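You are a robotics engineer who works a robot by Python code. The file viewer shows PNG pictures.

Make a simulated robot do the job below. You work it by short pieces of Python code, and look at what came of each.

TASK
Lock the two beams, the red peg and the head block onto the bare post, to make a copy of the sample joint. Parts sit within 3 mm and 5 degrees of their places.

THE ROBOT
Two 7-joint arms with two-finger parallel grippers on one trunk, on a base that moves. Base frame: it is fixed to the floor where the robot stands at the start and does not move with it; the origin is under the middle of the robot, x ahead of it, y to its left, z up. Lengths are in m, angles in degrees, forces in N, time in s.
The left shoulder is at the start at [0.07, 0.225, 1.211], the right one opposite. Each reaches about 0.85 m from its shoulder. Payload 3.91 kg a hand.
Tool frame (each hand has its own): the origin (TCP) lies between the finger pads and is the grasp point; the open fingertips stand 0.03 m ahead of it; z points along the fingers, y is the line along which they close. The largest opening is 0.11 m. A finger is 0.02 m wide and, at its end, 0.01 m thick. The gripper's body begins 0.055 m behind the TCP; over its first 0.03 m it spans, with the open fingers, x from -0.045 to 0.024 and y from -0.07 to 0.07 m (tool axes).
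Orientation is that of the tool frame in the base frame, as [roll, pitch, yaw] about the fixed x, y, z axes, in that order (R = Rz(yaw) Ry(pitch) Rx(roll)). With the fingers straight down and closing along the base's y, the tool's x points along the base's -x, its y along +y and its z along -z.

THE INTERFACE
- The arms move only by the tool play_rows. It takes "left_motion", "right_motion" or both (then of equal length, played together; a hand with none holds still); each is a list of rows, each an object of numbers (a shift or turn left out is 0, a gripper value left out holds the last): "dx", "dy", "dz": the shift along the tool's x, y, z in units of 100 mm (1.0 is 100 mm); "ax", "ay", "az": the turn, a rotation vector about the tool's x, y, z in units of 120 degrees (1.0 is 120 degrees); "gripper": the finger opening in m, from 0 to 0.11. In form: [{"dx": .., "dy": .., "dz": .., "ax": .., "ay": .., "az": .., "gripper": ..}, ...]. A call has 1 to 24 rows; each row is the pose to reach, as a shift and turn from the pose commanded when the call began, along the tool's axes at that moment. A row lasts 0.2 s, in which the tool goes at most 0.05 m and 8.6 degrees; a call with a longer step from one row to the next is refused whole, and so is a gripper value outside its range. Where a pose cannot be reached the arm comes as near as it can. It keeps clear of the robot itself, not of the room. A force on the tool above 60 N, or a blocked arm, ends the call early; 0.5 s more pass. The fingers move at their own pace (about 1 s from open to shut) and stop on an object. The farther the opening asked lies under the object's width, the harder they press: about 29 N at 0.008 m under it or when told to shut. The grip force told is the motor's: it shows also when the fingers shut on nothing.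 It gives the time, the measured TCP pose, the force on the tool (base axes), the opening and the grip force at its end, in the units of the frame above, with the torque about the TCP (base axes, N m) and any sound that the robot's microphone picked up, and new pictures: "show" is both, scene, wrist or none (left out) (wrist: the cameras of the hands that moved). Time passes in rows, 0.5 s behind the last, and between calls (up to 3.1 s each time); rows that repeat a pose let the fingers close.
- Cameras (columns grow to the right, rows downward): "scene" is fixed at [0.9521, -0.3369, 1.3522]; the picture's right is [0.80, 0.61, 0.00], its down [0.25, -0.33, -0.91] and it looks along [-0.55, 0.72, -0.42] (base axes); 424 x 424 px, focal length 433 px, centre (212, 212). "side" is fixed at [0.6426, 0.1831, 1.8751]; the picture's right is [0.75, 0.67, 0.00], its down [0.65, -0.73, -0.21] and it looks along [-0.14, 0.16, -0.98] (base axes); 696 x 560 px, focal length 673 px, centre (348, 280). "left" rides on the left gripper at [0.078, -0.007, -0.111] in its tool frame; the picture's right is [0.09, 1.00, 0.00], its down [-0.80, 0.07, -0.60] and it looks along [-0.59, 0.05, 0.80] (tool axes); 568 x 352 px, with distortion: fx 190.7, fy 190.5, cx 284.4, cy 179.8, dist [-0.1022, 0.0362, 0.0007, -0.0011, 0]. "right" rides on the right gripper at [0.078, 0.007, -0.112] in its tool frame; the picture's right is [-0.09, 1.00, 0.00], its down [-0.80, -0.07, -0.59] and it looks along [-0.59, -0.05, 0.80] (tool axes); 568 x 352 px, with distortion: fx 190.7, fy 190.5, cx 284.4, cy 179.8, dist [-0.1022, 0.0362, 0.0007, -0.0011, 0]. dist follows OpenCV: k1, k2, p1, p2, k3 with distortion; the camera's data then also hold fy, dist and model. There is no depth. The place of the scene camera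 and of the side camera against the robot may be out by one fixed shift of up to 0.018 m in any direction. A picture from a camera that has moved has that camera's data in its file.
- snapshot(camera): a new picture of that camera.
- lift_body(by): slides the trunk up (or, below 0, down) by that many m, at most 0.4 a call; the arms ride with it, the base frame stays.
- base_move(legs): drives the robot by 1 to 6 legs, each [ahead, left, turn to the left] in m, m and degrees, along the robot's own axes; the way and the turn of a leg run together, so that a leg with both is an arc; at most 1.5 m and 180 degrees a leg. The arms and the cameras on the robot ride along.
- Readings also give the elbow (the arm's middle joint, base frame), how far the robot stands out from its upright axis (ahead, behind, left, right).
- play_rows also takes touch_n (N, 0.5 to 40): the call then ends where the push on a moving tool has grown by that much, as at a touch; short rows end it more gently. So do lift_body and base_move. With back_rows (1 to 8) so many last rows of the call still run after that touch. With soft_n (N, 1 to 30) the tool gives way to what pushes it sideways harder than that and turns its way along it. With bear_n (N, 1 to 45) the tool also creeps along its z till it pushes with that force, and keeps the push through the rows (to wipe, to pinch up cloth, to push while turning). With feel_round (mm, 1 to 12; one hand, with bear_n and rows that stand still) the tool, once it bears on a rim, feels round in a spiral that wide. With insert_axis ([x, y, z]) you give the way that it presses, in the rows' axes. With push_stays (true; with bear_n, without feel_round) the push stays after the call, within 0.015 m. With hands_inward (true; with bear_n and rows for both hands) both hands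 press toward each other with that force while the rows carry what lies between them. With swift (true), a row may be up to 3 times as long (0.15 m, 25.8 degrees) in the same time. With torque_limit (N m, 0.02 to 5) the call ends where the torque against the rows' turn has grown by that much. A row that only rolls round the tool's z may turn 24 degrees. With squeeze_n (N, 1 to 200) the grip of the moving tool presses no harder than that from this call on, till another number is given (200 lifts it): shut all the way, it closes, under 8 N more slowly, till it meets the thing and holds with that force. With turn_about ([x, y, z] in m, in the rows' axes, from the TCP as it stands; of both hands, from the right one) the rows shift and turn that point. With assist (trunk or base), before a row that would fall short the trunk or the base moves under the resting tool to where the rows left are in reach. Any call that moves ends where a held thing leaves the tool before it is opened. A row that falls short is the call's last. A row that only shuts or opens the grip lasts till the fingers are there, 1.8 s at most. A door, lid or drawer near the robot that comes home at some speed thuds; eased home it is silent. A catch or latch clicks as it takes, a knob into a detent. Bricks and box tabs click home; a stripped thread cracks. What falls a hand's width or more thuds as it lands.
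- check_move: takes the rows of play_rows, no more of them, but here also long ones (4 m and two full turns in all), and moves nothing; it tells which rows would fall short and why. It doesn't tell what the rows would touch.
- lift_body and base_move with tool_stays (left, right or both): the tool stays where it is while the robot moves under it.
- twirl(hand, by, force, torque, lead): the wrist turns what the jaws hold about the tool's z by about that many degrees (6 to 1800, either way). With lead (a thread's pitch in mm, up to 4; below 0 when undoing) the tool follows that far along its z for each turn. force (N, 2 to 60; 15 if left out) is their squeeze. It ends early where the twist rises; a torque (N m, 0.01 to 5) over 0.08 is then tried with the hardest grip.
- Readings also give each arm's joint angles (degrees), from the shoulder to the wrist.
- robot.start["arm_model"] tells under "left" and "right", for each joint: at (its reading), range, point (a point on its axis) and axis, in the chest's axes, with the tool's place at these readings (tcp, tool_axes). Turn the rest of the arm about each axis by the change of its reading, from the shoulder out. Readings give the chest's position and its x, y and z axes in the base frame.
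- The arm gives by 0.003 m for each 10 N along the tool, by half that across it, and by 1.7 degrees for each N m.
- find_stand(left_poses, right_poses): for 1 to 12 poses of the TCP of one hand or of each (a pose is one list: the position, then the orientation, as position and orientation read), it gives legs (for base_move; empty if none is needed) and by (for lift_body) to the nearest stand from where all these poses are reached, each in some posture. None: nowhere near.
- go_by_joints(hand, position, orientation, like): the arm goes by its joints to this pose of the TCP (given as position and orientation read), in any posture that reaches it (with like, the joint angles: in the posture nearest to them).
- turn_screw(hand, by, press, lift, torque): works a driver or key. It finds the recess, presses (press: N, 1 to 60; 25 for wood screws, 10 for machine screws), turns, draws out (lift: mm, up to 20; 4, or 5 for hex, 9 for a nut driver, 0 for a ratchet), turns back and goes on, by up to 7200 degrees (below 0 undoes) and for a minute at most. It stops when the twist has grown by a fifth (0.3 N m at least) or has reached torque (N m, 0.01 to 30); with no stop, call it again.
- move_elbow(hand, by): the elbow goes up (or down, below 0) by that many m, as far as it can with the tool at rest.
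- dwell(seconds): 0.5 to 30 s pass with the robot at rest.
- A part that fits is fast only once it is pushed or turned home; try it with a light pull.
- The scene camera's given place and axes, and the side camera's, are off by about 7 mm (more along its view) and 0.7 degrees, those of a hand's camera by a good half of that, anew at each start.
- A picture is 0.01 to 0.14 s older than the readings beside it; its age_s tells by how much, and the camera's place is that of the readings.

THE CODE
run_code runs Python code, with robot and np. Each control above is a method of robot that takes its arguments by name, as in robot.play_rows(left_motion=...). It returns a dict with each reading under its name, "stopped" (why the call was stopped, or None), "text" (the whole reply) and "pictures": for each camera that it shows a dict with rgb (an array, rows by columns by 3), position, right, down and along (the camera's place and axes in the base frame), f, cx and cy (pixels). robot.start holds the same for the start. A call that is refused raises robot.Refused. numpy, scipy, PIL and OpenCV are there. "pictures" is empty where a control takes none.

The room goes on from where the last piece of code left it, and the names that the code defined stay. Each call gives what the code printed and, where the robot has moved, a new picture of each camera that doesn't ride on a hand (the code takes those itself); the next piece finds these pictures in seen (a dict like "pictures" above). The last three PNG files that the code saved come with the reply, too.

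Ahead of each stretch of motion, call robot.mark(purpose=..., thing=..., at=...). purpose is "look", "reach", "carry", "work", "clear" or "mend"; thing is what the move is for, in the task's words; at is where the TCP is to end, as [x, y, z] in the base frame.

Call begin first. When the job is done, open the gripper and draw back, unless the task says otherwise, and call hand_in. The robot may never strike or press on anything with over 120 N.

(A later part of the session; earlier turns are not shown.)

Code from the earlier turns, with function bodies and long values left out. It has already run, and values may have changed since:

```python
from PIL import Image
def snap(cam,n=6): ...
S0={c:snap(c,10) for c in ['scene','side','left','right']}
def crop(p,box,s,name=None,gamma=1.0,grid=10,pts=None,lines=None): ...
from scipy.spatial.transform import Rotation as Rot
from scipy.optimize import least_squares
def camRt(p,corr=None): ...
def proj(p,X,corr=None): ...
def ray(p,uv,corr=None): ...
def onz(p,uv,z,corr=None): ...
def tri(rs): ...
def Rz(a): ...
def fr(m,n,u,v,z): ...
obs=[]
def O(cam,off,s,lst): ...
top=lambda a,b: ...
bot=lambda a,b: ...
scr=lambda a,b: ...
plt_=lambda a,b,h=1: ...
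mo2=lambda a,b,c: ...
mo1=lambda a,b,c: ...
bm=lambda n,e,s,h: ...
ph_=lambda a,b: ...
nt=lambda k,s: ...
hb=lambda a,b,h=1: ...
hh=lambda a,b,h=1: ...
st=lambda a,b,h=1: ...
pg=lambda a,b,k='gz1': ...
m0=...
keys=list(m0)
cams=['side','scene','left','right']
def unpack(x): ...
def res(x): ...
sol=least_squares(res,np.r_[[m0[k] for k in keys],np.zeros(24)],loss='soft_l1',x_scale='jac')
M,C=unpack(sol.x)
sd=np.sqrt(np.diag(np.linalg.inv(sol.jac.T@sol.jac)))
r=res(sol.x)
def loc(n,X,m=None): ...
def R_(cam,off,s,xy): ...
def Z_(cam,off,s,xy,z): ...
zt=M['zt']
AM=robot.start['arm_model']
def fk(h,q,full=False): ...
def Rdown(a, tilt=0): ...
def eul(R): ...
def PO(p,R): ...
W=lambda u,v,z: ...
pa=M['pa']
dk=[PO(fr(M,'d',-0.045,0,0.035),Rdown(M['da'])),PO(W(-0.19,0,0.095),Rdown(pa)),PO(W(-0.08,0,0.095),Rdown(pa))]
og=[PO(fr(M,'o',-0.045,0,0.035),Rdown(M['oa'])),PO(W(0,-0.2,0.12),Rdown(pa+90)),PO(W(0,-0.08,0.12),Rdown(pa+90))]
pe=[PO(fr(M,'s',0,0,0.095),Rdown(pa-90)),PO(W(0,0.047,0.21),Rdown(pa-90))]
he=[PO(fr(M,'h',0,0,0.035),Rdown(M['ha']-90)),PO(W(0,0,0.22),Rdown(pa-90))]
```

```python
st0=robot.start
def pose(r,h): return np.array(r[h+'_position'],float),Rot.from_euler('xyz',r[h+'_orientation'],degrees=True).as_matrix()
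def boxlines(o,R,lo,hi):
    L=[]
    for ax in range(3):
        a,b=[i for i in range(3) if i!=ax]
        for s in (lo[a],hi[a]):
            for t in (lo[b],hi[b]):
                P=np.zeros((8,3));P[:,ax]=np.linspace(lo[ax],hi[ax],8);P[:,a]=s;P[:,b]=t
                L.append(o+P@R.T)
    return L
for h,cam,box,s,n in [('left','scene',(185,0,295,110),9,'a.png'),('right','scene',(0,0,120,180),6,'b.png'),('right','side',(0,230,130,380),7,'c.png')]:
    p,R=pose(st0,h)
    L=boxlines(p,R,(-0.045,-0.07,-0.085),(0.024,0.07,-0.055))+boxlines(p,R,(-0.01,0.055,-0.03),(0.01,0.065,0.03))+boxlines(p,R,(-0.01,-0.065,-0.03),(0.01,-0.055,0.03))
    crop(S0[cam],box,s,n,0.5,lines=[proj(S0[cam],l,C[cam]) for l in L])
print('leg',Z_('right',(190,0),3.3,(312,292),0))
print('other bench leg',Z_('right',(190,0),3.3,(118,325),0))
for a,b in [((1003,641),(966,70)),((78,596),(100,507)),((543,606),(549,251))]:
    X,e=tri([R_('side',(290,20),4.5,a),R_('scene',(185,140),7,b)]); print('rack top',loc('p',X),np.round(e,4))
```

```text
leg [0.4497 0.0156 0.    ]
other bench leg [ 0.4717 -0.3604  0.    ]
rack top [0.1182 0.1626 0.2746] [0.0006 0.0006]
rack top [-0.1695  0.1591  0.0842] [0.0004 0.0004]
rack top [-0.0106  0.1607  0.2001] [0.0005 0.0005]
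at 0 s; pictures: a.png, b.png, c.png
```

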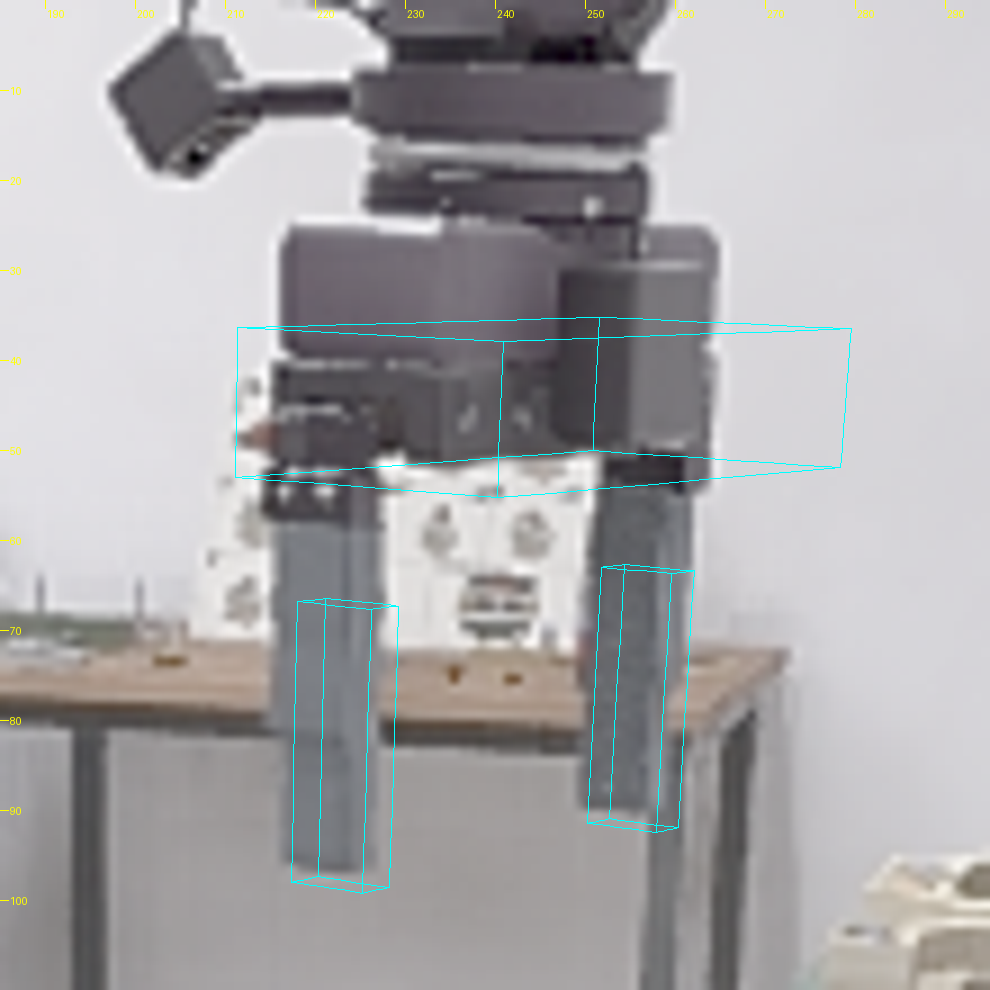

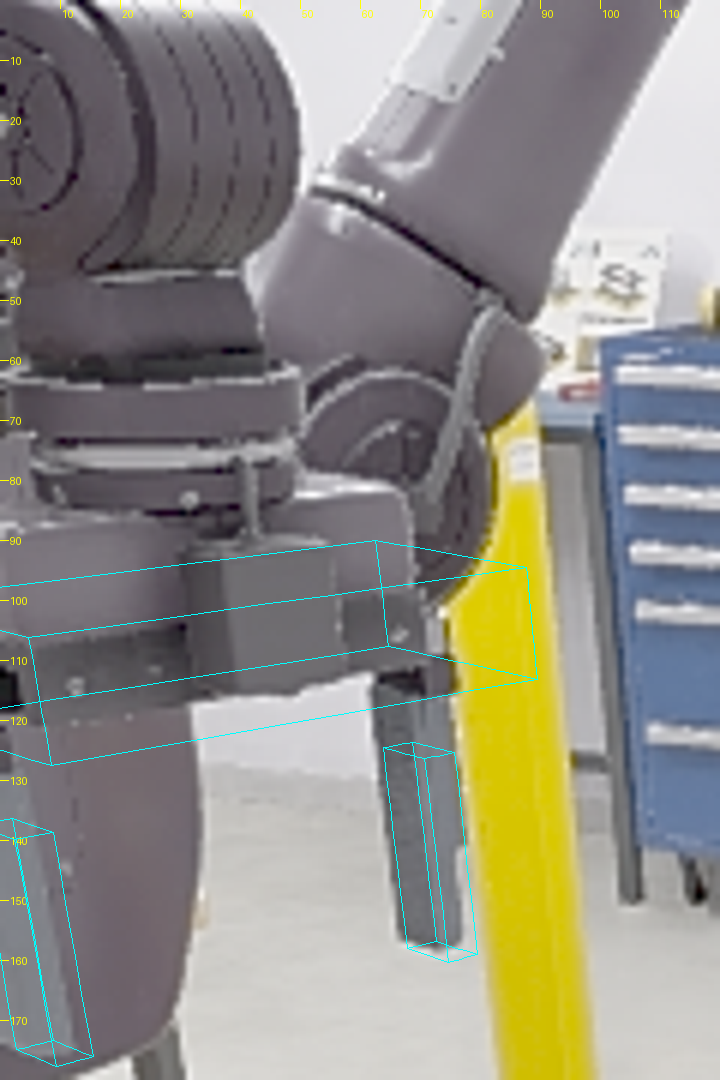

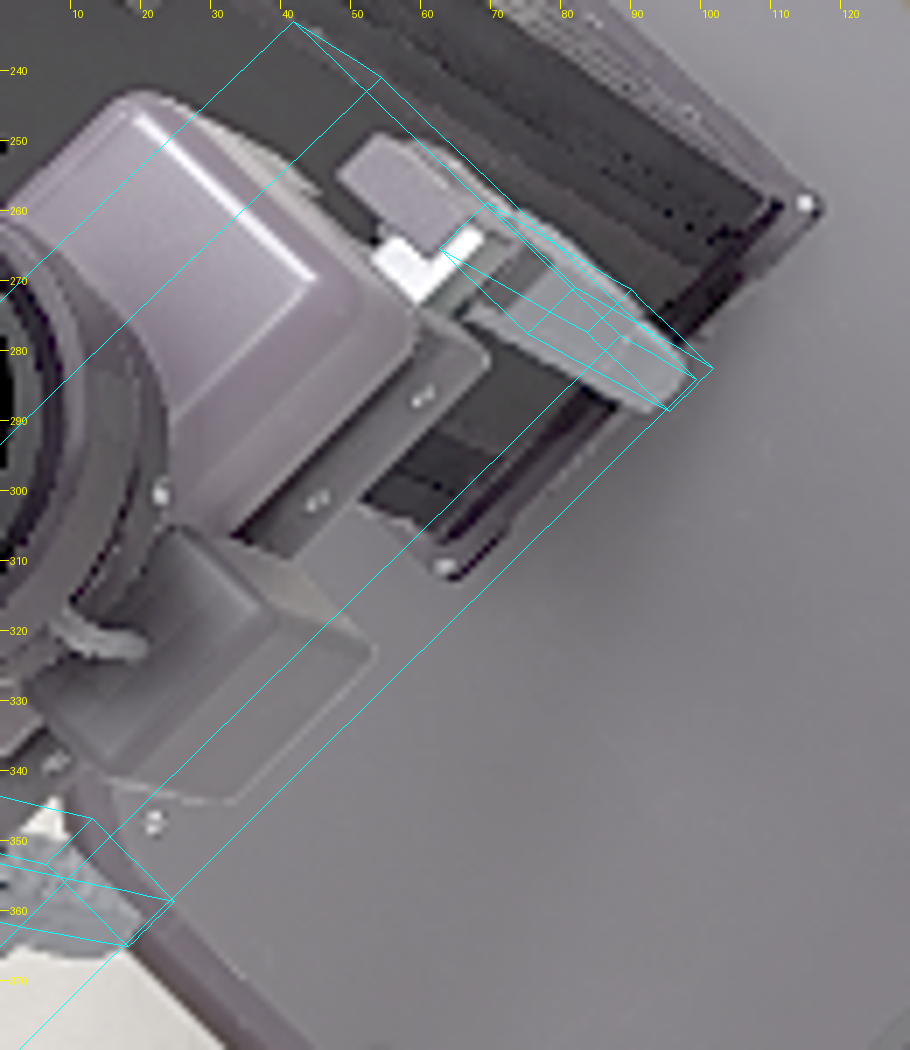

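```python
import time
def rod(w,a):
    K=np.array([[0,-w[2],w[1]],[w[2],0,-w[0]],[-w[1],w[0],0]]); return np.eye(3)+np.sin(a)*K+(1-np.cos(a))*K@K
AMn={h:dict(p=np.array(AM[h]['point']),w=np.array([np.array(w)/np.linalg.norm(w) for w in AM[h]['axis']]),at=np.array(AM[h]['at']),rg=np.array(AM[h]['range']),tcp=np.array(AM[h]['tcp']),R=np.array(AM[h]['tool_axes']).T) for h in AM}
def fk(h,q):
    a=AMn[h]; R=np.eye(3); t=np.zeros(3); pts=np.zeros((7,3));axs=np.zeros((7,3))
    for i in range(7):
        p=a['p'][i]; w=a['w'][i]; pts[i]=R@p+t; axs[i]=R@w
        Ri=rod(w,np.radians(q[i]-a['at'][i])); t=t+R@(p-Ri@p); R=R@Ri
    return R@a['tcp']+t,R@a['R'],pts,axs
def ik(h,P,R,q0,n=40):
    rg=AMn[h]['rg']; q=np.array(q0,float)
    for it in range(n):
        p,Rt,pts,axs=fk(h,q)
        e=np.r_[P-p,0.3*Rot.from_matrix(R@Rt.T).as_rotvec()]
        J=np.vstack([np.cross(axs,p-pts).T,0.3*axs.T])
        Ji=J.T@np.linalg.inv(J@J.T+1e-4*np.eye(6))
        g=np.exp(-(q-rg[:,0])/12)-np.exp(-(rg[:,1]-q)/12)
        dq=Ji@e+(np.eye(7)-Ji@J)@g*(0.2 if it<n-5 else 0)
        dq*=min(1,0.35/max(np.abs(dq).max(),1e-9))
        q=np.clip(q+np.degrees(dq),rg[:,0],rg[:,1])
    return q,np.linalg.norm(e),np.minimum(q-rg[:,0],rg[:,1]-q).min(),pts
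def tryst(stand,h,poses,verbose=True,q=None):
    x,y,a,lift=stand; c=np.array([x+0.004,y,1.211+lift]); Rc=Rz(a); q=AMn[h]['at'] if q is None else q; out=[]
    for n,P,R in poses:
        q,e,mg,pts=ik(h,Rc.T@(P-c),Rc.T@R,q)
        out.append(mg if e<0.002 else -e*1000)
        if verbose: print(h,n,np.round(q),'err %.3f mg %.0f'%(e,mg),'elbow',np.round(loc('p',c+Rc@pts[3]),2),'tcp/chest',np.round(Rc.T@(P-c),2))
    return np.round(out)
Lp=[('dk pick',fr(M,'d',-0.04,0,0.036),Rdown(M['da'],15)),('dk pre',W(-0.185,0,0.096),Rdown(pa,15)),('dk in',W(-0.075,0,0.096),Rdown(pa,15)),('peg',fr(M,'s',0,0,0.095),Rdown(pa-90)),('peg pre',W(0,0.047,0.21),Rdown(pa-90))]
Rp=[('via',W(-0.15,-0.35,0.25),Rdown(-80)),('og pick',fr(M,'o',-0.033,0,0.036),Rdown(M['oa']-180)),('og pre',W(0,-0.19,0.12),Rdown(pa-90)),('og in',W(0,-0.068,0.12),Rdown(pa-90))]
t=time.time()
for stand in [(0.11,0.13,10,0),(0.13,0.14,5,0),(0.13,0.14,5,0.08),(0.14,0.16,10,0.05),(0.15,0.17,10,0.1),(0.15,0.17,5,0.15)]:
    print(stand,loc('p',[stand[0],stand[1],0])[:2],tryst(stand,'left',Lp,0),tryst(stand,'right',Rp,0))
print(time.time()-t)
tryst((0.14,0.16,8,0.08),'left',Lp);tryst((0.14,0.16,8,0.08),'right',Rp)
for uv in [(34,150),(25,174),(8,180)]:
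    t_,d=ray(S0['scene'],uv,C['scene']); print([np.round(t_+d*(x-t_[0])/d[0],3) for x in (0.0,0.05,0.1,0.15)])
for uv in [(20,197),(10,215),(0,222),(0,152)]: print([np.round(onz(S0['side'],uv,z,C['side']),3) for z in (0.9,0.95,1.0,1.1)])
```

```text
(0.11, 0.13, 10, 0) [-0.4717 -0.049 ] [-216. -230. -132.  -34.    6.] [ 9. 24. 23. 14.]
(0.13, 0.14, 5, 0) [-0.4494 -0.0474] [-148. -266. -170. -100.   12.] [12. 24. 24. 10.]
(0.13, 0.14, 5, 0.08) [-0.4494 -0.0474] [-239. -310. -201.  -20.   11.] [15. 24. 23.  9.]
(0.14, 0.16, 10, 0.05) [-0.4325 -0.0328] [-254. -287. -193.  -32.    5.] [ 7. 24. 23. 19.]
(0.15, 0.17, 10, 0.1) [-0.4195 -0.0274] [-306. -331. -249. -113.    2.] [ 7. 25. 24. 21.]
(0.15, 0.17, 5, 0.15) [-0.4195 -0.0274] [-327. -377. -307. -175.    4.] [14. 26. 24. 14.]
0.4453563690185547
left dk pick [-66. 147.  39.  84. -23.  14.  87.] err 0.269 mg 0 elbow [-0.04  0.25  0.58] tcp/chest [ 0.55  0.06 -0.45]
left dk pre [-66. 147.  58. 143. -84. -26. 172.] err 0.313 mg 0 elbow [-0.04  0.25  0.59] tcp/chest [ 0.23  0.09 -0.39]
left dk in [-66. 147.  55. 129. -71. -27. 172.] err 0.219 mg 0 elbow [-0.04  0.25  0.59] tcp/chest [ 0.33  0.12 -0.39]
left peg [-66. 147.  29. 143. -41. -26. 106.] err 0.058 mg 0 elbow [-0.04  0.25  0.58] tcp/chest [ 0.21  0.18 -0.39]
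left peg pre [-54. 141.  43. 123. -57.  12.  90.] err 0.000 mg 6 elbow [-0.07  0.29  0.62] tcp/chest [ 0.39  0.19 -0.28]
right via [ 129.   58. -128.  133.  -74.   11. -113.] err 0.000 mg 10 elbow [-0.35 -0.55  0.59] tcp/chest [ 0.35 -0.24 -0.24]
right og pick [  83.   21. -119.   98.  -60.  -10.  -40.] err 0.000 mg 24 elbow [-0.17 -0.43  0.45] tcp/chest [ 0.39 -0.08 -0.45]
right og pre [  98.   13. -121.   92.  -60.    7. -116.] err 0.000 mg 24 elbow [-0.15 -0.39  0.52] tcp/chest [ 0.45 -0.04 -0.37]
right og in [  95.   -6. -118.   81.  -63.   10. -106.] err 0.000 mg 17 elbow [-0.12 -0.3   0.51] tcp/chest [ 0.42  0.08 -0.37]
[array([0.   , 0.191, 1.046]), array([0.05 , 0.163, 1.062]), array([0.1  , 0.135, 1.077]), array([0.15 , 0.107, 1.093])]
[array([0.   , 0.158, 0.994]), array([0.05 , 0.132, 1.012]), array([0.1  , 0.106, 1.03 ]), array([0.15 , 0.08 , 1.049])]
[array([0.   , 0.115, 0.991]), array([0.05 , 0.091, 1.009]), array([0.1  , 0.068, 1.027]), array([0.15 , 0.044, 1.046])]
[array([0.038, 0.085, 0.9  ]), array([0.069, 0.09 , 0.95 ]), array([0.099, 0.094, 1.   ]), array([0.161, 0.103, 1.1  ])]
[array([0.048, 0.056, 0.9  ]), array([0.078, 0.062, 0.95 ]), array([0.109, 0.068, 1.   ]), array([0.169, 0.079, 1.1  ])]
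[array([0.045, 0.038, 0.9  ]), array([0.076, 0.045, 0.95 ]), array([0.106, 0.052, 1.   ]), array([0.167, 0.065, 1.1  ])]
[array([-0.04 ,  0.114,  0.9  ]), array([-0.005,  0.117,  0.95 ]), array([0.029, 0.12 , 1.   ]), array([0.099, 0.125, 1.1  ])]
at 0 s; pictures: none, as the robot has not moved
```

```python
Rp=[('via',W(-0.1,-0.05,0.36),Rdown(-80)),('via2',W(0.0,-0.1,0.3),Rdown(-170)),('dk up',fr(M,'d',-0.036,0,0.2),Rdown(M['da']-180)),('dk pick',fr(M,'d',-0.036,0,0.036),Rdown(M['da']-180)),('dk pre',W(-0.18,0,0.096),Rdown(pa-180)),('dk in',W(-0.071,0,0.096),Rdown(pa-180)),
 ('og pick',fr(M,'o',-0.033,0,0.036),Rdown(M['oa']-180)),('og pre',W(0,-0.19,0.12),Rdown(pa-90)),('og in',W(0,-0.068,0.12),Rdown(pa-90)),('peg',fr(M,'s',0,0,0.095),Rdown(pa-90)),('peg up',fr(M,'s',0,0,0.2),Rdown(pa-90)),('peg pre',W(0,0.047,0.21),Rdown(pa-90)),('peg in',W(0,0.047,0.155),Rdown(pa-90)),
 ('head',fr(M,'h',0,0,0.035),Rdown(M['ha']-90)),('head on',W(0,0,0.2),Rdown(pa-90))]
out=[]
for u in (-0.47,-0.43,-0.39,-0.35):
  for v in (0.08,0.15,0.22):
    for a in (10,22.5,35):
      for lift in (0.0,0.1):
        b=W(u,v,0); r=tryst((b[0],b[1],a,lift),'right',Rp,0)
        out.append((r[2:13].min(),u,v,a,lift,r))
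out.sort(key=lambda x:-x[0])
for o in out[:30]: print(o)
```

```text
(np.float64(18.0), -0.47, 0.08, 22.5, 0.1, array([  17.,   17.,   18.,   25.,   22.,   23.,   28.,   21.,   22.,   22.,   22.,   24.,   23., -266., -501.]))
(np.float64(16.0), -0.43, 0.08, 22.5, 0.1, array([   9.,   16.,   19.,   26.,   18.,   23.,   29.,   20.,   22.,   21.,   16.,   24.,   24., -267.,   22.]))
(np.float64(15.0), -0.47, 0.08, 10, 0.0, array([  19.,   19.,   15.,   19.,   20.,   25.,   21.,   20.,   22.,   16.,   21.,   17.,   17., -240., -831.]))
(np.float64(15.0), -0.43, 0.08, 10, 0.1, array([  19.,   22.,   19.,   23.,   22.,   23.,   27.,   23.,   23.,   15.,   15.,   19.,   19., -261., -763.]))
(np.float64(15.0), -0.43, 0.15, 10, 0.1, array([  16.,   18.,   19.,   24.,   20.,   23.,   28.,   22.,   23.,   22.,   15.,   24.,   24., -246., -782.]))
(np.float64(14.0), -0.47, 0.15, 10, 0.0, array([  15.,   16.,   14.,   19.,   15.,   23.,   20.,   18.,   21.,   22.,   17.,   24.,   24., -225.,   19.]))
(np.float64(14.0), -0.43, 0.08, 10, 0.0, array([  18.,   20.,   18.,   21.,   14.,   25.,   21.,   19.,   23.,   15.,   20.,   20.,   20., -229., -831.]))
(np.float64(13.0), -0.39, 0.08, 10, 0.1, array([  11.,   22.,   21.,   25.,   20.,   23.,   27.,   22.,   23.,   13.,   13.,   22.,   21., -267.,   24.]))
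(np.float64(12.0), -0.47, 0.08, 35, 0.1, array([   7.,    8.,   16.,   27.,   15.,   22.,   32.,   17.,   19.,   22.,   12.,   21.,   22., -252.,   20.]))
(np.float64(12.0), -0.47, 0.15, 22.5, 0.1, array([  11.,   12.,   17.,   26.,   18.,   22.,   29.,   20.,   21.,   22.,   12.,   22.,   23., -271.,   22.]))
(np.float64(12.0), -0.39, 0.08, 22.5, 0.1, array([   1.,   16.,   19.,   27.,   13.,   23.,   30.,   18.,   21.,   20.,   12.,   25.,   24., -252.,   22.]))
(np.float64(11.0), -0.47, 0.08, 22.5, 0.0, array([  13.,   14.,   15.,   21.,   11.,   23.,   18.,   15.,   20.,   22.,   17.,   24.,   24., -234.,   18.]))
(np.float64(10.0), -0.47, 0.22, 10, 0.0, array([  10.,   12.,   11.,   18.,   12.,   21.,   19.,   17.,   19.,   16.,   10.,   22.,   22., -232.,   18.]))
(np.float64(9.0), -0.39, 0.15, 10, 0.1, array([   8.,   18.,   20.,   26.,   14.,   23.,   28.,   21.,   22.,   21.,    9.,   25.,   24., -250.,   22.]))
(np.float64(9.0), -0.35, 0.08, 10, 0.1, array([   4.,   21.,   22.,   26.,   15.,   23.,   28.,   21.,   23.,   11.,    9.,   23.,   22., -263.,   24.]))
(np.float64(8.0), -0.43, 0.08, 35, 0.1, array([ -10.,    7.,   15.,   28.,   11.,   21.,   29.,   16.,   18.,   21.,    8.,   21.,   22., -243.,   20.]))
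(np.float64(8.0), -0.43, 0.22, 10, 0.1, array([  12.,   14.,   17.,   25.,   17.,   22.,   28.,   19.,   22.,   21.,    8.,   23.,   23., -266.,   22.]))
(np.float64(8.0), -0.35, 0.08, 22.5, 0.1, array([ -52.,   10.,   19.,   27.,   10.,   21.,   24.,   17.,   20.,   16.,    8.,   25.,   25., -219.,   21.]))
(np.float64(7.0), -0.43, 0.15, 10, 0.0, array([  13.,   16.,   16.,   21.,    7.,   24.,   19.,   17.,   21.,   15.,   10.,   25.,   25., -230.,   22.]))
(np.float64(7.0), -0.39, 0.08, 10, 0.0, array([  17.,   20.,   20.,   22.,    7.,   26.,   20.,   18.,   23.,   12.,   14.,   23.,   22., -243.,   25.]))
(np.float64(6.0), -0.47, 0.22, 22.5, 0.1, array([   3.,    8.,   16.,   26.,   16.,   21.,   30.,   17.,   21.,   19.,    6.,   19.,   21., -256.,   19.]))
(np.float64(6.0), -0.43, 0.15, 22.5, 0.1, array([   6.,   11.,   17.,   27.,   12.,   22.,   30.,   19.,   20.,   19.,    6.,   22.,   23., -267.,   22.]))
(np.float64(5.0), -0.47, 0.15, 22.5, 0.0, array([   6.,    8.,   12.,   20.,    5.,   20.,   16.,   12.,   17.,   13.,    7.,   21.,   21., -257.,   19.]))
(np.float64(5.0), -0.43, 0.08, 22.5, 0.0, array([  12.,   13.,   16.,   21.,    5.,   23.,   17.,   13.,   20.,   17.,   11.,   25.,   25., -240.,   22.]))
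(np.float64(4.0), -0.39, 0.08, 35, 0.1, array([ -73.,    5.,   14.,   28.,    7.,   19.,   24.,   16.,   17.,   18.,    4.,   22.,   22., -114.,   18.]))
(np.float64(4.0), -0.35, 0.15, 10, 0.1, array([   0.,   17.,   20.,   26.,    9.,   22.,   29.,   20.,   21.,   17.,    4.,   25.,   25., -239.,   22.]))
(np.float64(3.0), -0.47, 0.15, 35, 0.1, array([ -12.,    1.,   14.,   28.,   10.,   20.,   34.,   16.,   18.,   17.,    3.,   18.,   20., -235.,   16.]))
(np.float64(3.0), -0.43, 0.22, 10, 0.0, array([   7.,   11.,   14.,   20.,    5.,   20.,   18.,   16.,   19.,    8.,    3.,   22.,   23., -239.,   20.]))
(np.float64(2.0), -0.47, 0.08, 35, 0.0, array([   3.,    4.,   10.,   20.,    2.,   19.,   14.,    6.,   15.,   13.,    7.,   19.,   20., -244.,   17.]))
(np.float64(2.0), -0.35, 0.08, 10, 0.0, array([  11.,   19.,   20.,   23.,    2.,   18.,   18.,   17.,   23.,    9.,    9.,   26.,   24., -235.,   26.]))
at 0 s; pictures: none, as the robot has not moved
```

```python
def leg_to(r,xy,a):
    x,y,h=r['robot x, y, heading']; th=np.radians(a-h); d=Rz(h)[:2,:2].T@(np.array(xy[:2])-[x,y])
    V=np.eye(2) if abs(th)<1e-6 else np.array([[np.sin(th),-(1-np.cos(th))],[1-np.cos(th),np.sin(th)]])/th
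    s=np.linalg.solve(V,d); return [float(s[0]),float(s[1]),float(a-h)]
b=W(-0.46,0.07,0); lg=leg_to(robot.start,b,18); print(b,lg)
robot.mark(purpose='reach',thing='dark beam',at=[float(x) for x in fr(M,'d',-0.036,0,0.036)])
r=robot.lift_body(by=0.1)
r=robot.base_move(legs=[lg]); print(r['text']); last=r
S1={c:snap(c,8) for c in ['scene','side','left','right']}; r1=r
crop(S1['right'],(0,0,568,352),2.2,'a.png',0.8,grid=20)
crop(S1['left'],(0,0,568,352),2,'b.png',0.8,grid=20)
```

```text
[0.0752 0.2444 0.8022] [0.1135911510812421, 0.23296703823724468, 17.7]
time: 4.2
left_position: [0.3526, 0.79, 1.3217]
left_orientation: [-179.8, -0.1, -162.6]
left_ft_force: [-0.4, 0.2, 0.3]
left_ft_torque: [0.0, 0.03, 0.0]
left_grip_width: 0.11
left_grasp_force: 0.1
left_joint angles: [-7.4, 146.4, 6.8, 89.8, -83.9, 55.8, 100.6]
left_elbow: [0.0786, 0.6546, 1.5568]
right_position: [0.3615, 0.3703, 1.2387]
right_orientation: [-179.7, -0.1, -162.6]
right_ft_force: [0.3, 0.1, -0.4]
right_ft_torque: [0.04, -0.01, 0.01]
right_grip_width: 0.1099
right_grasp_force: 0.1
right_joint angles: [140.2, 11.6, -96.0, 115.6, -69.5, 45.8, -160.1]
right_elbow: [0.4064, 0.0676, 1.5378]
trunk travel left (down, up): [-0.806, 0.134]
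robot x, y, heading: [0.0773, 0.2428, 17.5]
stands out: [0.469, 0.265, 0.508, 0.324]
chest position: [0.0814, 0.2504, 1.3112]
chest axes: [[0.9541, 0.2993, -0.0038], [-0.2993, 0.9541, -0.0032], [0.0027, 0.0042, 1.0]]
at 4 s; pictures: scene, side, a.png, b.png
```

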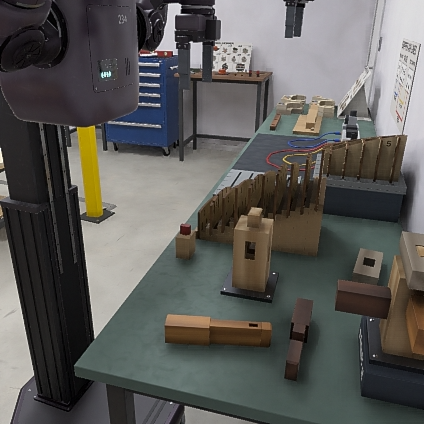

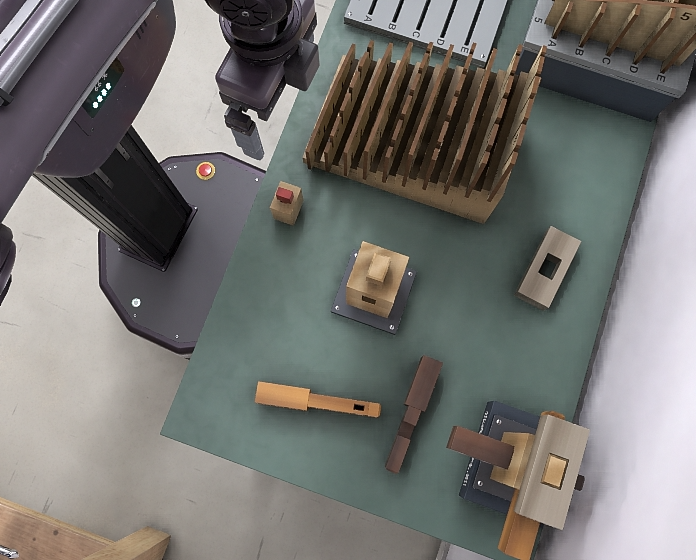

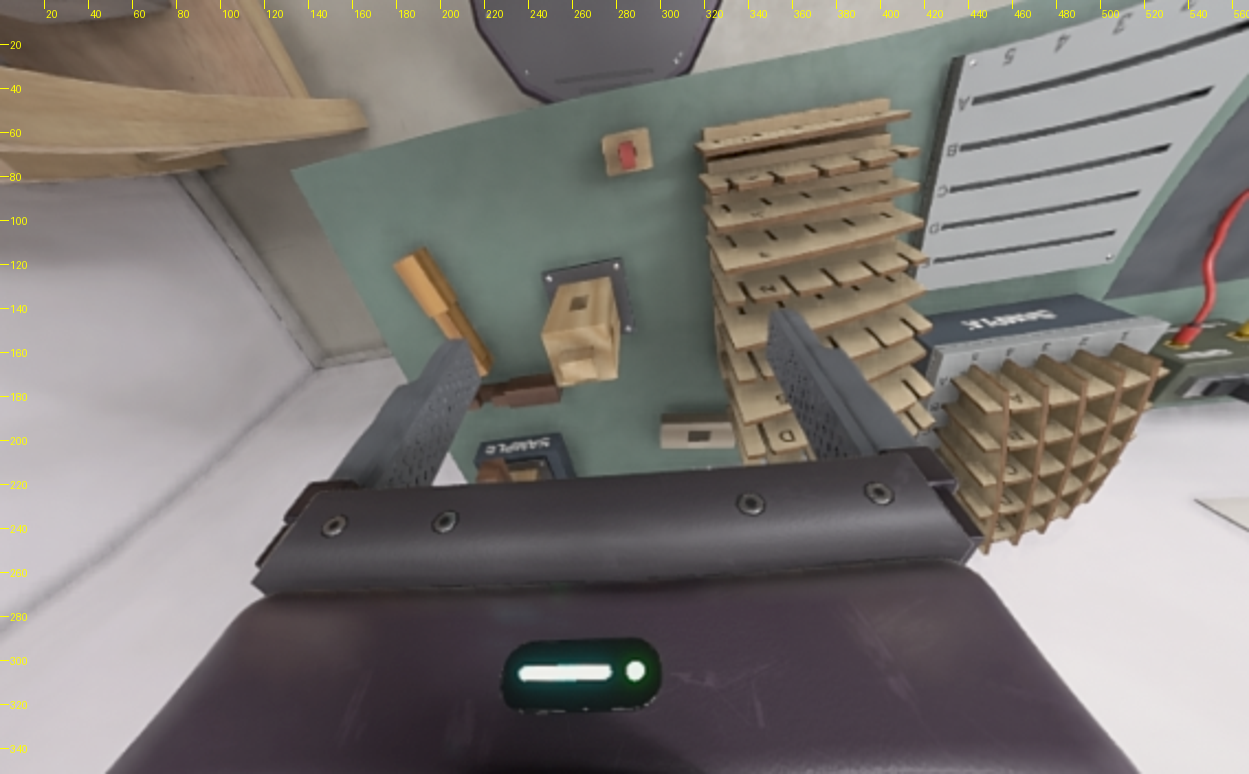

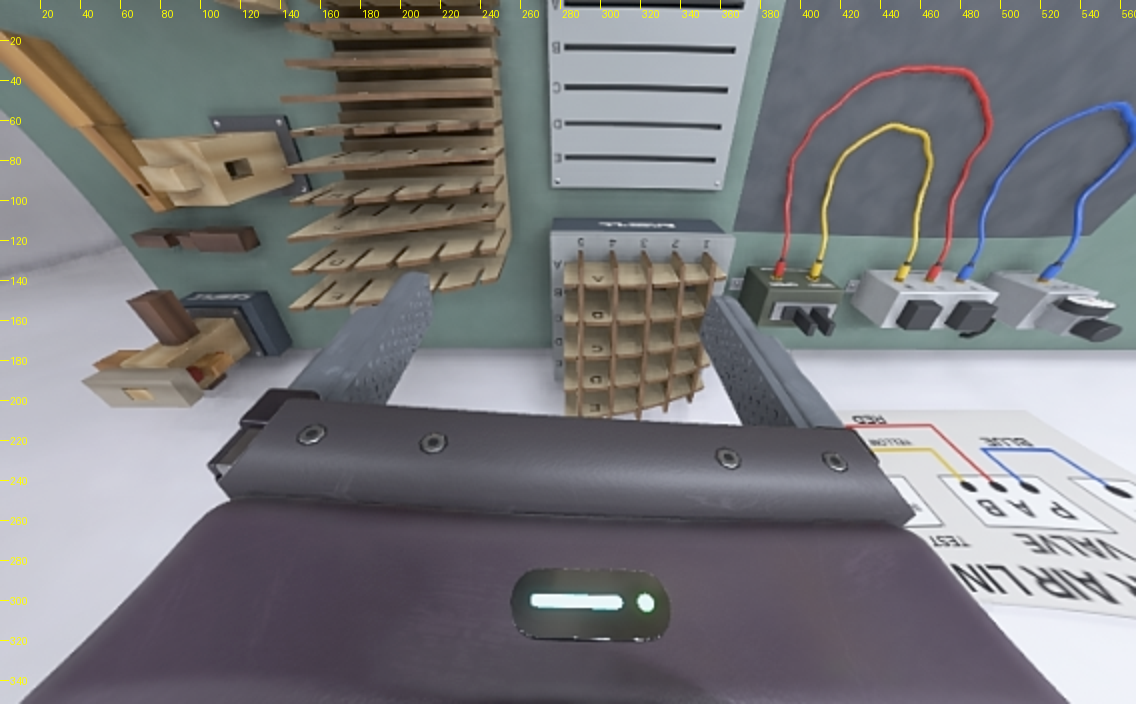

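```python
def org(n,m=None):
    m=m or M
    return np.array([m[n+'x'],m[n+'y'],m['zt']]),Rz(m[n+'a'])
so=W(0.2866,-0.1807,0.05)
L=boxlines(so,Rz(pa),(-0.012,0.036,0.124),(0.012,0.049,0.144))+boxlines(so,Rz(pa),(-0.0105,0.035,0.085),(0.0105,0.076,0.124))+boxlines(so,Rz(pa),(-0.027,-0.062,0.1495),(0.027,0.062,0.179))
a=crop(S1['left'],(75,155,135,215),11,None,0.6); b=crop(S1['left'],(75,155,135,215),11,None,0.6,lines=[proj(S1['left'],l,C['left']) for l in L])
Image.fromarray(np.hstack([a,b])).save('a.png')
from scipy.interpolate import PchipInterpolator, CubicSpline
def mkrows(P0,R0,poses,grip=None):
    rows=[]
    for i,(P,R) in enumerate(poses):
        d=R0.T@(P-P0)*10; a=Rot.from_matrix(R0.T@R).as_rotvec(degrees=True)/120
        row=dict(zip(['dx','dy','dz','ax','ay','az'],[float(x) for x in np.r_[d,a]]))
        g=grip[i] if isinstance(grip,(list,np.ndarray)) else grip
        if g is not None: row['gripper']=float(g)
        rows.append(row)
    return rows
def heading(R): return np.degrees(np.arctan2(-R[0,1],R[1,1]))
def path(P0,R0,wps,step=0.04,ang=8.0,ease=True):
    # wps: (P, R); turn between waypoints under 180 degrees
    Ps=[P0]+[np.array(w[0]) for w in wps]; Rs=[R0]+[w[1] for w in wps]
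    hs=np.degrees(np.unwrap(np.radians([heading(R) for R in Rs])))
    tl=[Rot.from_matrix(Rdown(h).T@R).as_rotvec(degrees=True) for h,R in zip(hs,Rs)]
    X=np.c_[Ps,hs,tl]
    cost=lambda X: np.maximum(np.linalg.norm(np.diff(X[:,:3],axis=0),axis=1)/step,np.linalg.norm(np.diff(X[:,3:],axis=0),axis=1)/ang)
    s=np.r_[0,np.cumsum(cost(X)+1e-6)]; f=PchipInterpolator(s,X); ss=np.linspace(0,s[-1],600); c=np.r_[0,np.cumsum(cost(f(ss))+1e-9)]
    n=int(np.ceil(c[-1]+(1 if ease else 0))); w=np.ones(n)
    if ease and n>1: w[0]=w[-1]=0.5
    Y=f(np.interp(np.cumsum(w)/w.sum()*c[-1],c,ss))
    return [(y[:3],Rdown(y[3])@Rot.from_rotvec(y[4:],degrees=True).as_matrix()) for y in Y]
def brief(r,h='right'):
    P,R=pose(r,h)
    print('t',r['time'],'stop',r['stopped'],'| P',P,'uvz',loc('p',P),'ori',r[h+'_orientation'],'hd %.2f'%heading(R),'\n F(uvz)',Rz(M['pa']).T@np.array(r[h+'_ft_force']),'T(uvz)',Rz(M['pa']).T@np.array(r[h+'_ft_torque']),'w',r[h+'_grip_width'],r[h+'_grasp_force'],'\n q',r[h+'_joint angles'],'elbow',loc('p',r[h+'_elbow']),'chest',r['chest position'],{k:v for k,v in r.items() if 'sound' in k})
def play(poses,grip=None,ref=None,**kw):
    global last
    P0,R0=ref or pose(last,'right')
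    last=robot.play_rows(right_motion=mkrows(P0,R0,poses,grip),**kw); brief(last); return last
def chk(poses):
    P0,R0=pose(last,'right'); print(robot.check_move(right_motion=mkrows(P0,R0,poses))['text'])
P0,R0=pose(last,'right'); print(loc('p',P0))
pp=path(P0,R0,[(W(-0.06,0.0,0.30),Rdown(-75)),(W(0.05,-0.07,0.25),Rdown(-165)),(fr(M,'d',-0.04,0,0.19),Rdown(M['da']-180))])
for P,R in pp: print(loc('p',P),round(heading(R)))
chk(pp[1::2]+[(fr(M,'d',-0.038,0,0.036),Rdown(M['da']-180))])
```

```text
[-0.1473  0.0765  0.4365]
[-0.1441  0.0731  0.4289] 13
[-0.1376  0.0665  0.4141] 6
[-0.1309  0.0598  0.3996] -2
[-0.124   0.0531  0.3858] -10
[-0.117   0.0465  0.3725] -18
[-0.1097  0.04    0.3598] -26
[-0.1023  0.0334  0.3479] -34
[-0.0947  0.027   0.3368] -41
[-0.0868  0.0205  0.3266] -49
[-0.0789  0.0142  0.3173] -57
[-0.0707  0.0079  0.309 ] -65
[-0.0623  0.0017  0.3018] -73
[-0.0537 -0.0045  0.2956] -81
[-0.0445 -0.0108  0.2902] -89
[-0.0347 -0.0172  0.2853] -96
[-0.0247 -0.0236  0.2809] -104
[-0.0144 -0.0301  0.2768] -112
[-0.0041 -0.0365  0.273 ] -120
[ 0.0062 -0.0428  0.2693] -128
[ 0.0162 -0.049   0.2656] -136
[ 0.026  -0.055   0.2619] -143
[ 0.0353 -0.0607  0.2579] -151
[ 0.044  -0.0661  0.2535] -159
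[ 0.0519 -0.0713  0.2488] -167
[ 0.0596 -0.0762  0.2438] -175
[ 0.067  -0.081   0.2386] 177
[ 0.0742 -0.0857  0.2333] 169
[ 0.0812 -0.0903  0.2279] 162
[ 0.0879 -0.0947  0.2224] 154
[ 0.0945 -0.099   0.2168] 146
[ 0.1007 -0.1031  0.211 ] 138
[ 0.1067 -0.107   0.2051] 130
[ 0.1123 -0.1108  0.1992] 122
[ 0.1177 -0.1144  0.1931] 115
[ 0.1203 -0.1161  0.19  ] 111
right hand would fall short: row 12 (row 12: joint 3, 7 at its end (1 is at the shoulder); short by 0.014 m and 185.0 degrees; another posture of the arm reaches the last pose; with assist the robot looks for a place from which the rows are in reach)
at 4 s; pictures: scene, side, a.png
```

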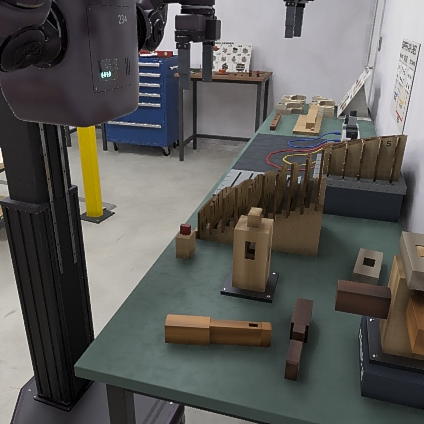

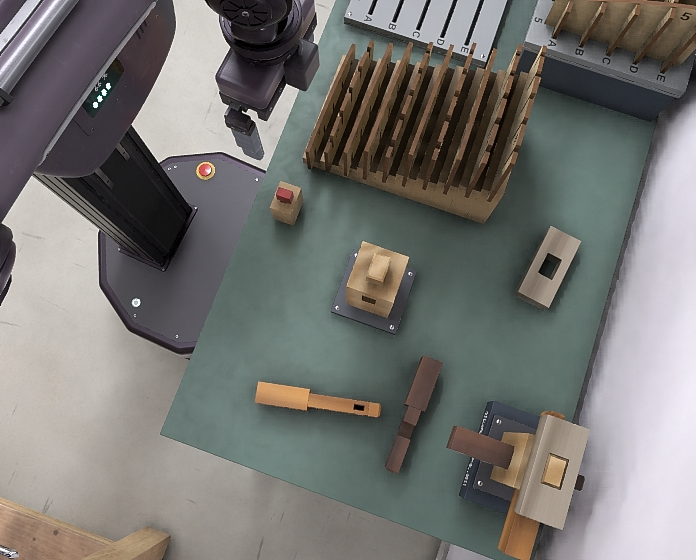

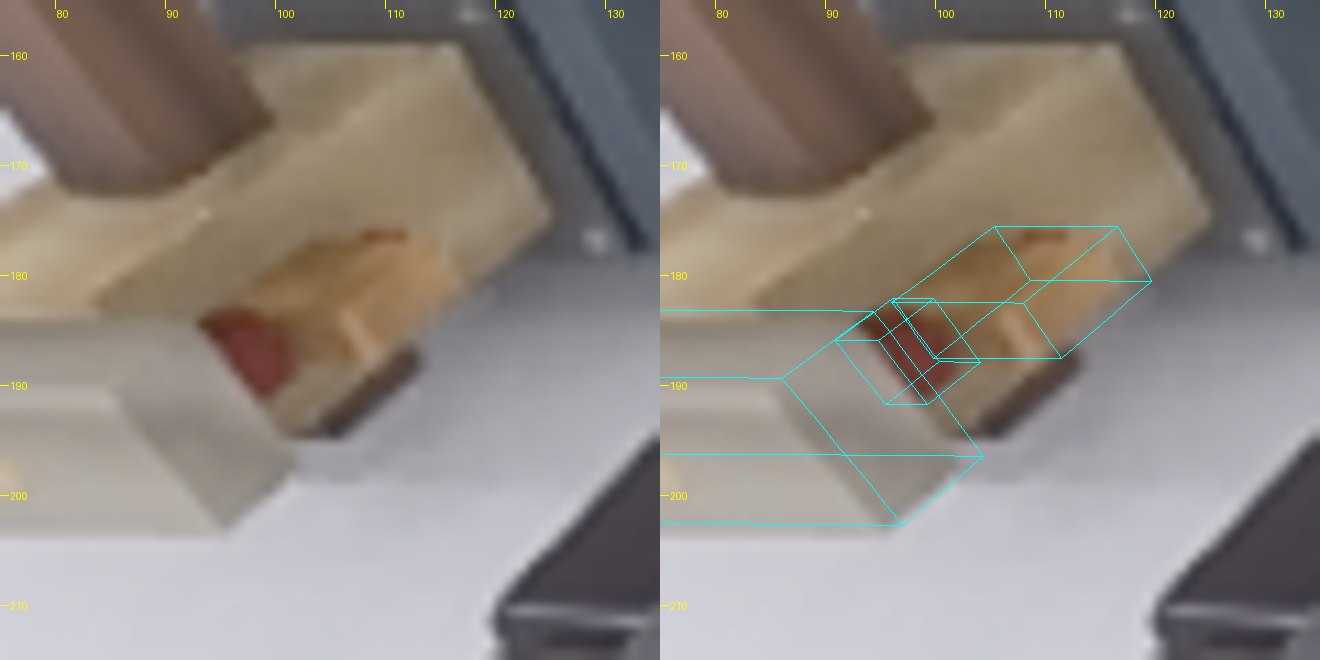

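```python
def mkrows(P0,R0,poses,grip=None):
    rows=[]; prev=np.zeros(3)
    for i,(P,R) in enumerate(poses):
        d=R0.T@(P-P0)*10; a=Rot.from_matrix(R0.T@R).as_rotvec(degrees=True); n=np.linalg.norm(a)
        if n>1e-6:
            a2=a*(n-360)/n
            if np.linalg.norm(a2-prev)<np.linalg.norm(a-prev): a=a2
        prev=a
        row=dict(zip(['dx','dy','dz','ax','ay','az'],[float(x) for x in np.r_[d,a/120]]))
        g=grip[i] if isinstance(grip,(list,np.ndarray)) else grip
        if g is not None: row['gripper']=float(g)
        rows.append(row)
    return rows
pp=path(P0,R0,[(W(-0.06,0.0,0.28),Rdown(-75)),(W(0.05,-0.07,0.24),Rdown(-165)),(fr(M,'d',-0.04,0,0.17),Rdown(M['da']-180))])
t=robot.check_move(right_motion=mkrows(P0,R0,pp[1::2]+[(fr(M,'d',-0.038,0,0.036),Rdown(M['da']-180))]))['text']; print(t,len(pp))
VW=[dict(p=S0['right'],r=robot.start),dict(p=S1['right'],r=r1)]
def view():
    VW.append(dict(p=snap('right',8),r=last,side=snap('side',8),scene=snap('scene',8))); return VW[-1]
if 'short' not in t:
    k=len(pp)-23
    play(pp[:k],0.06); view()
    if not last['stopped']:
        play(pp[k:],0.06); view()
    crop(VW[-2]['p'],(0,0,568,260),2.4,'a.png',0.8,grid=20); crop(VW[-1]['p'],(0,0,568,260),2.4,'b.png',0.8,grid=20)
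```

```text
every row is in reach 35
t 7.1 stop None | P [0.4676 0.3305 1.085 ] uvz [-0.0646 -0.001   0.2828] ori [179.9, -0.2, 107.2] hd -72.80 
 F(uvz) [-0.4078  0.0611 -0.2   ] T(uvz) [-0.0131 -0.0054 -0.02  ] w 0.0595 0.0 
 q [118.5, 18.9, -112.6, 114.0, -67.2, 19.2, -86.1] elbow [-0.1582 -0.2635  0.6416] chest [0.0826, 0.2478, 1.3111] {}
t 12.2 stop None | P [0.6818 0.2972 0.9709] uvz [ 0.1205 -0.1139  0.1687] ori [-179.9, -0.2, -69.2] hd 110.80 
 F(uvz) [ 0.645   1.0315 -0.3   ] T(uvz) [-0.0115 -0.0277 -0.01  ] w 0.0595 0.1 
 q [91.6, 17.3, -109.6, 62.4, -73.5, 9.8, 43.1] elbow [-0.1225 -0.2587  0.513 ] chest [0.083, 0.2477, 1.3108] {}
at 12 s; pictures: scene, side, a.png, b.png
```

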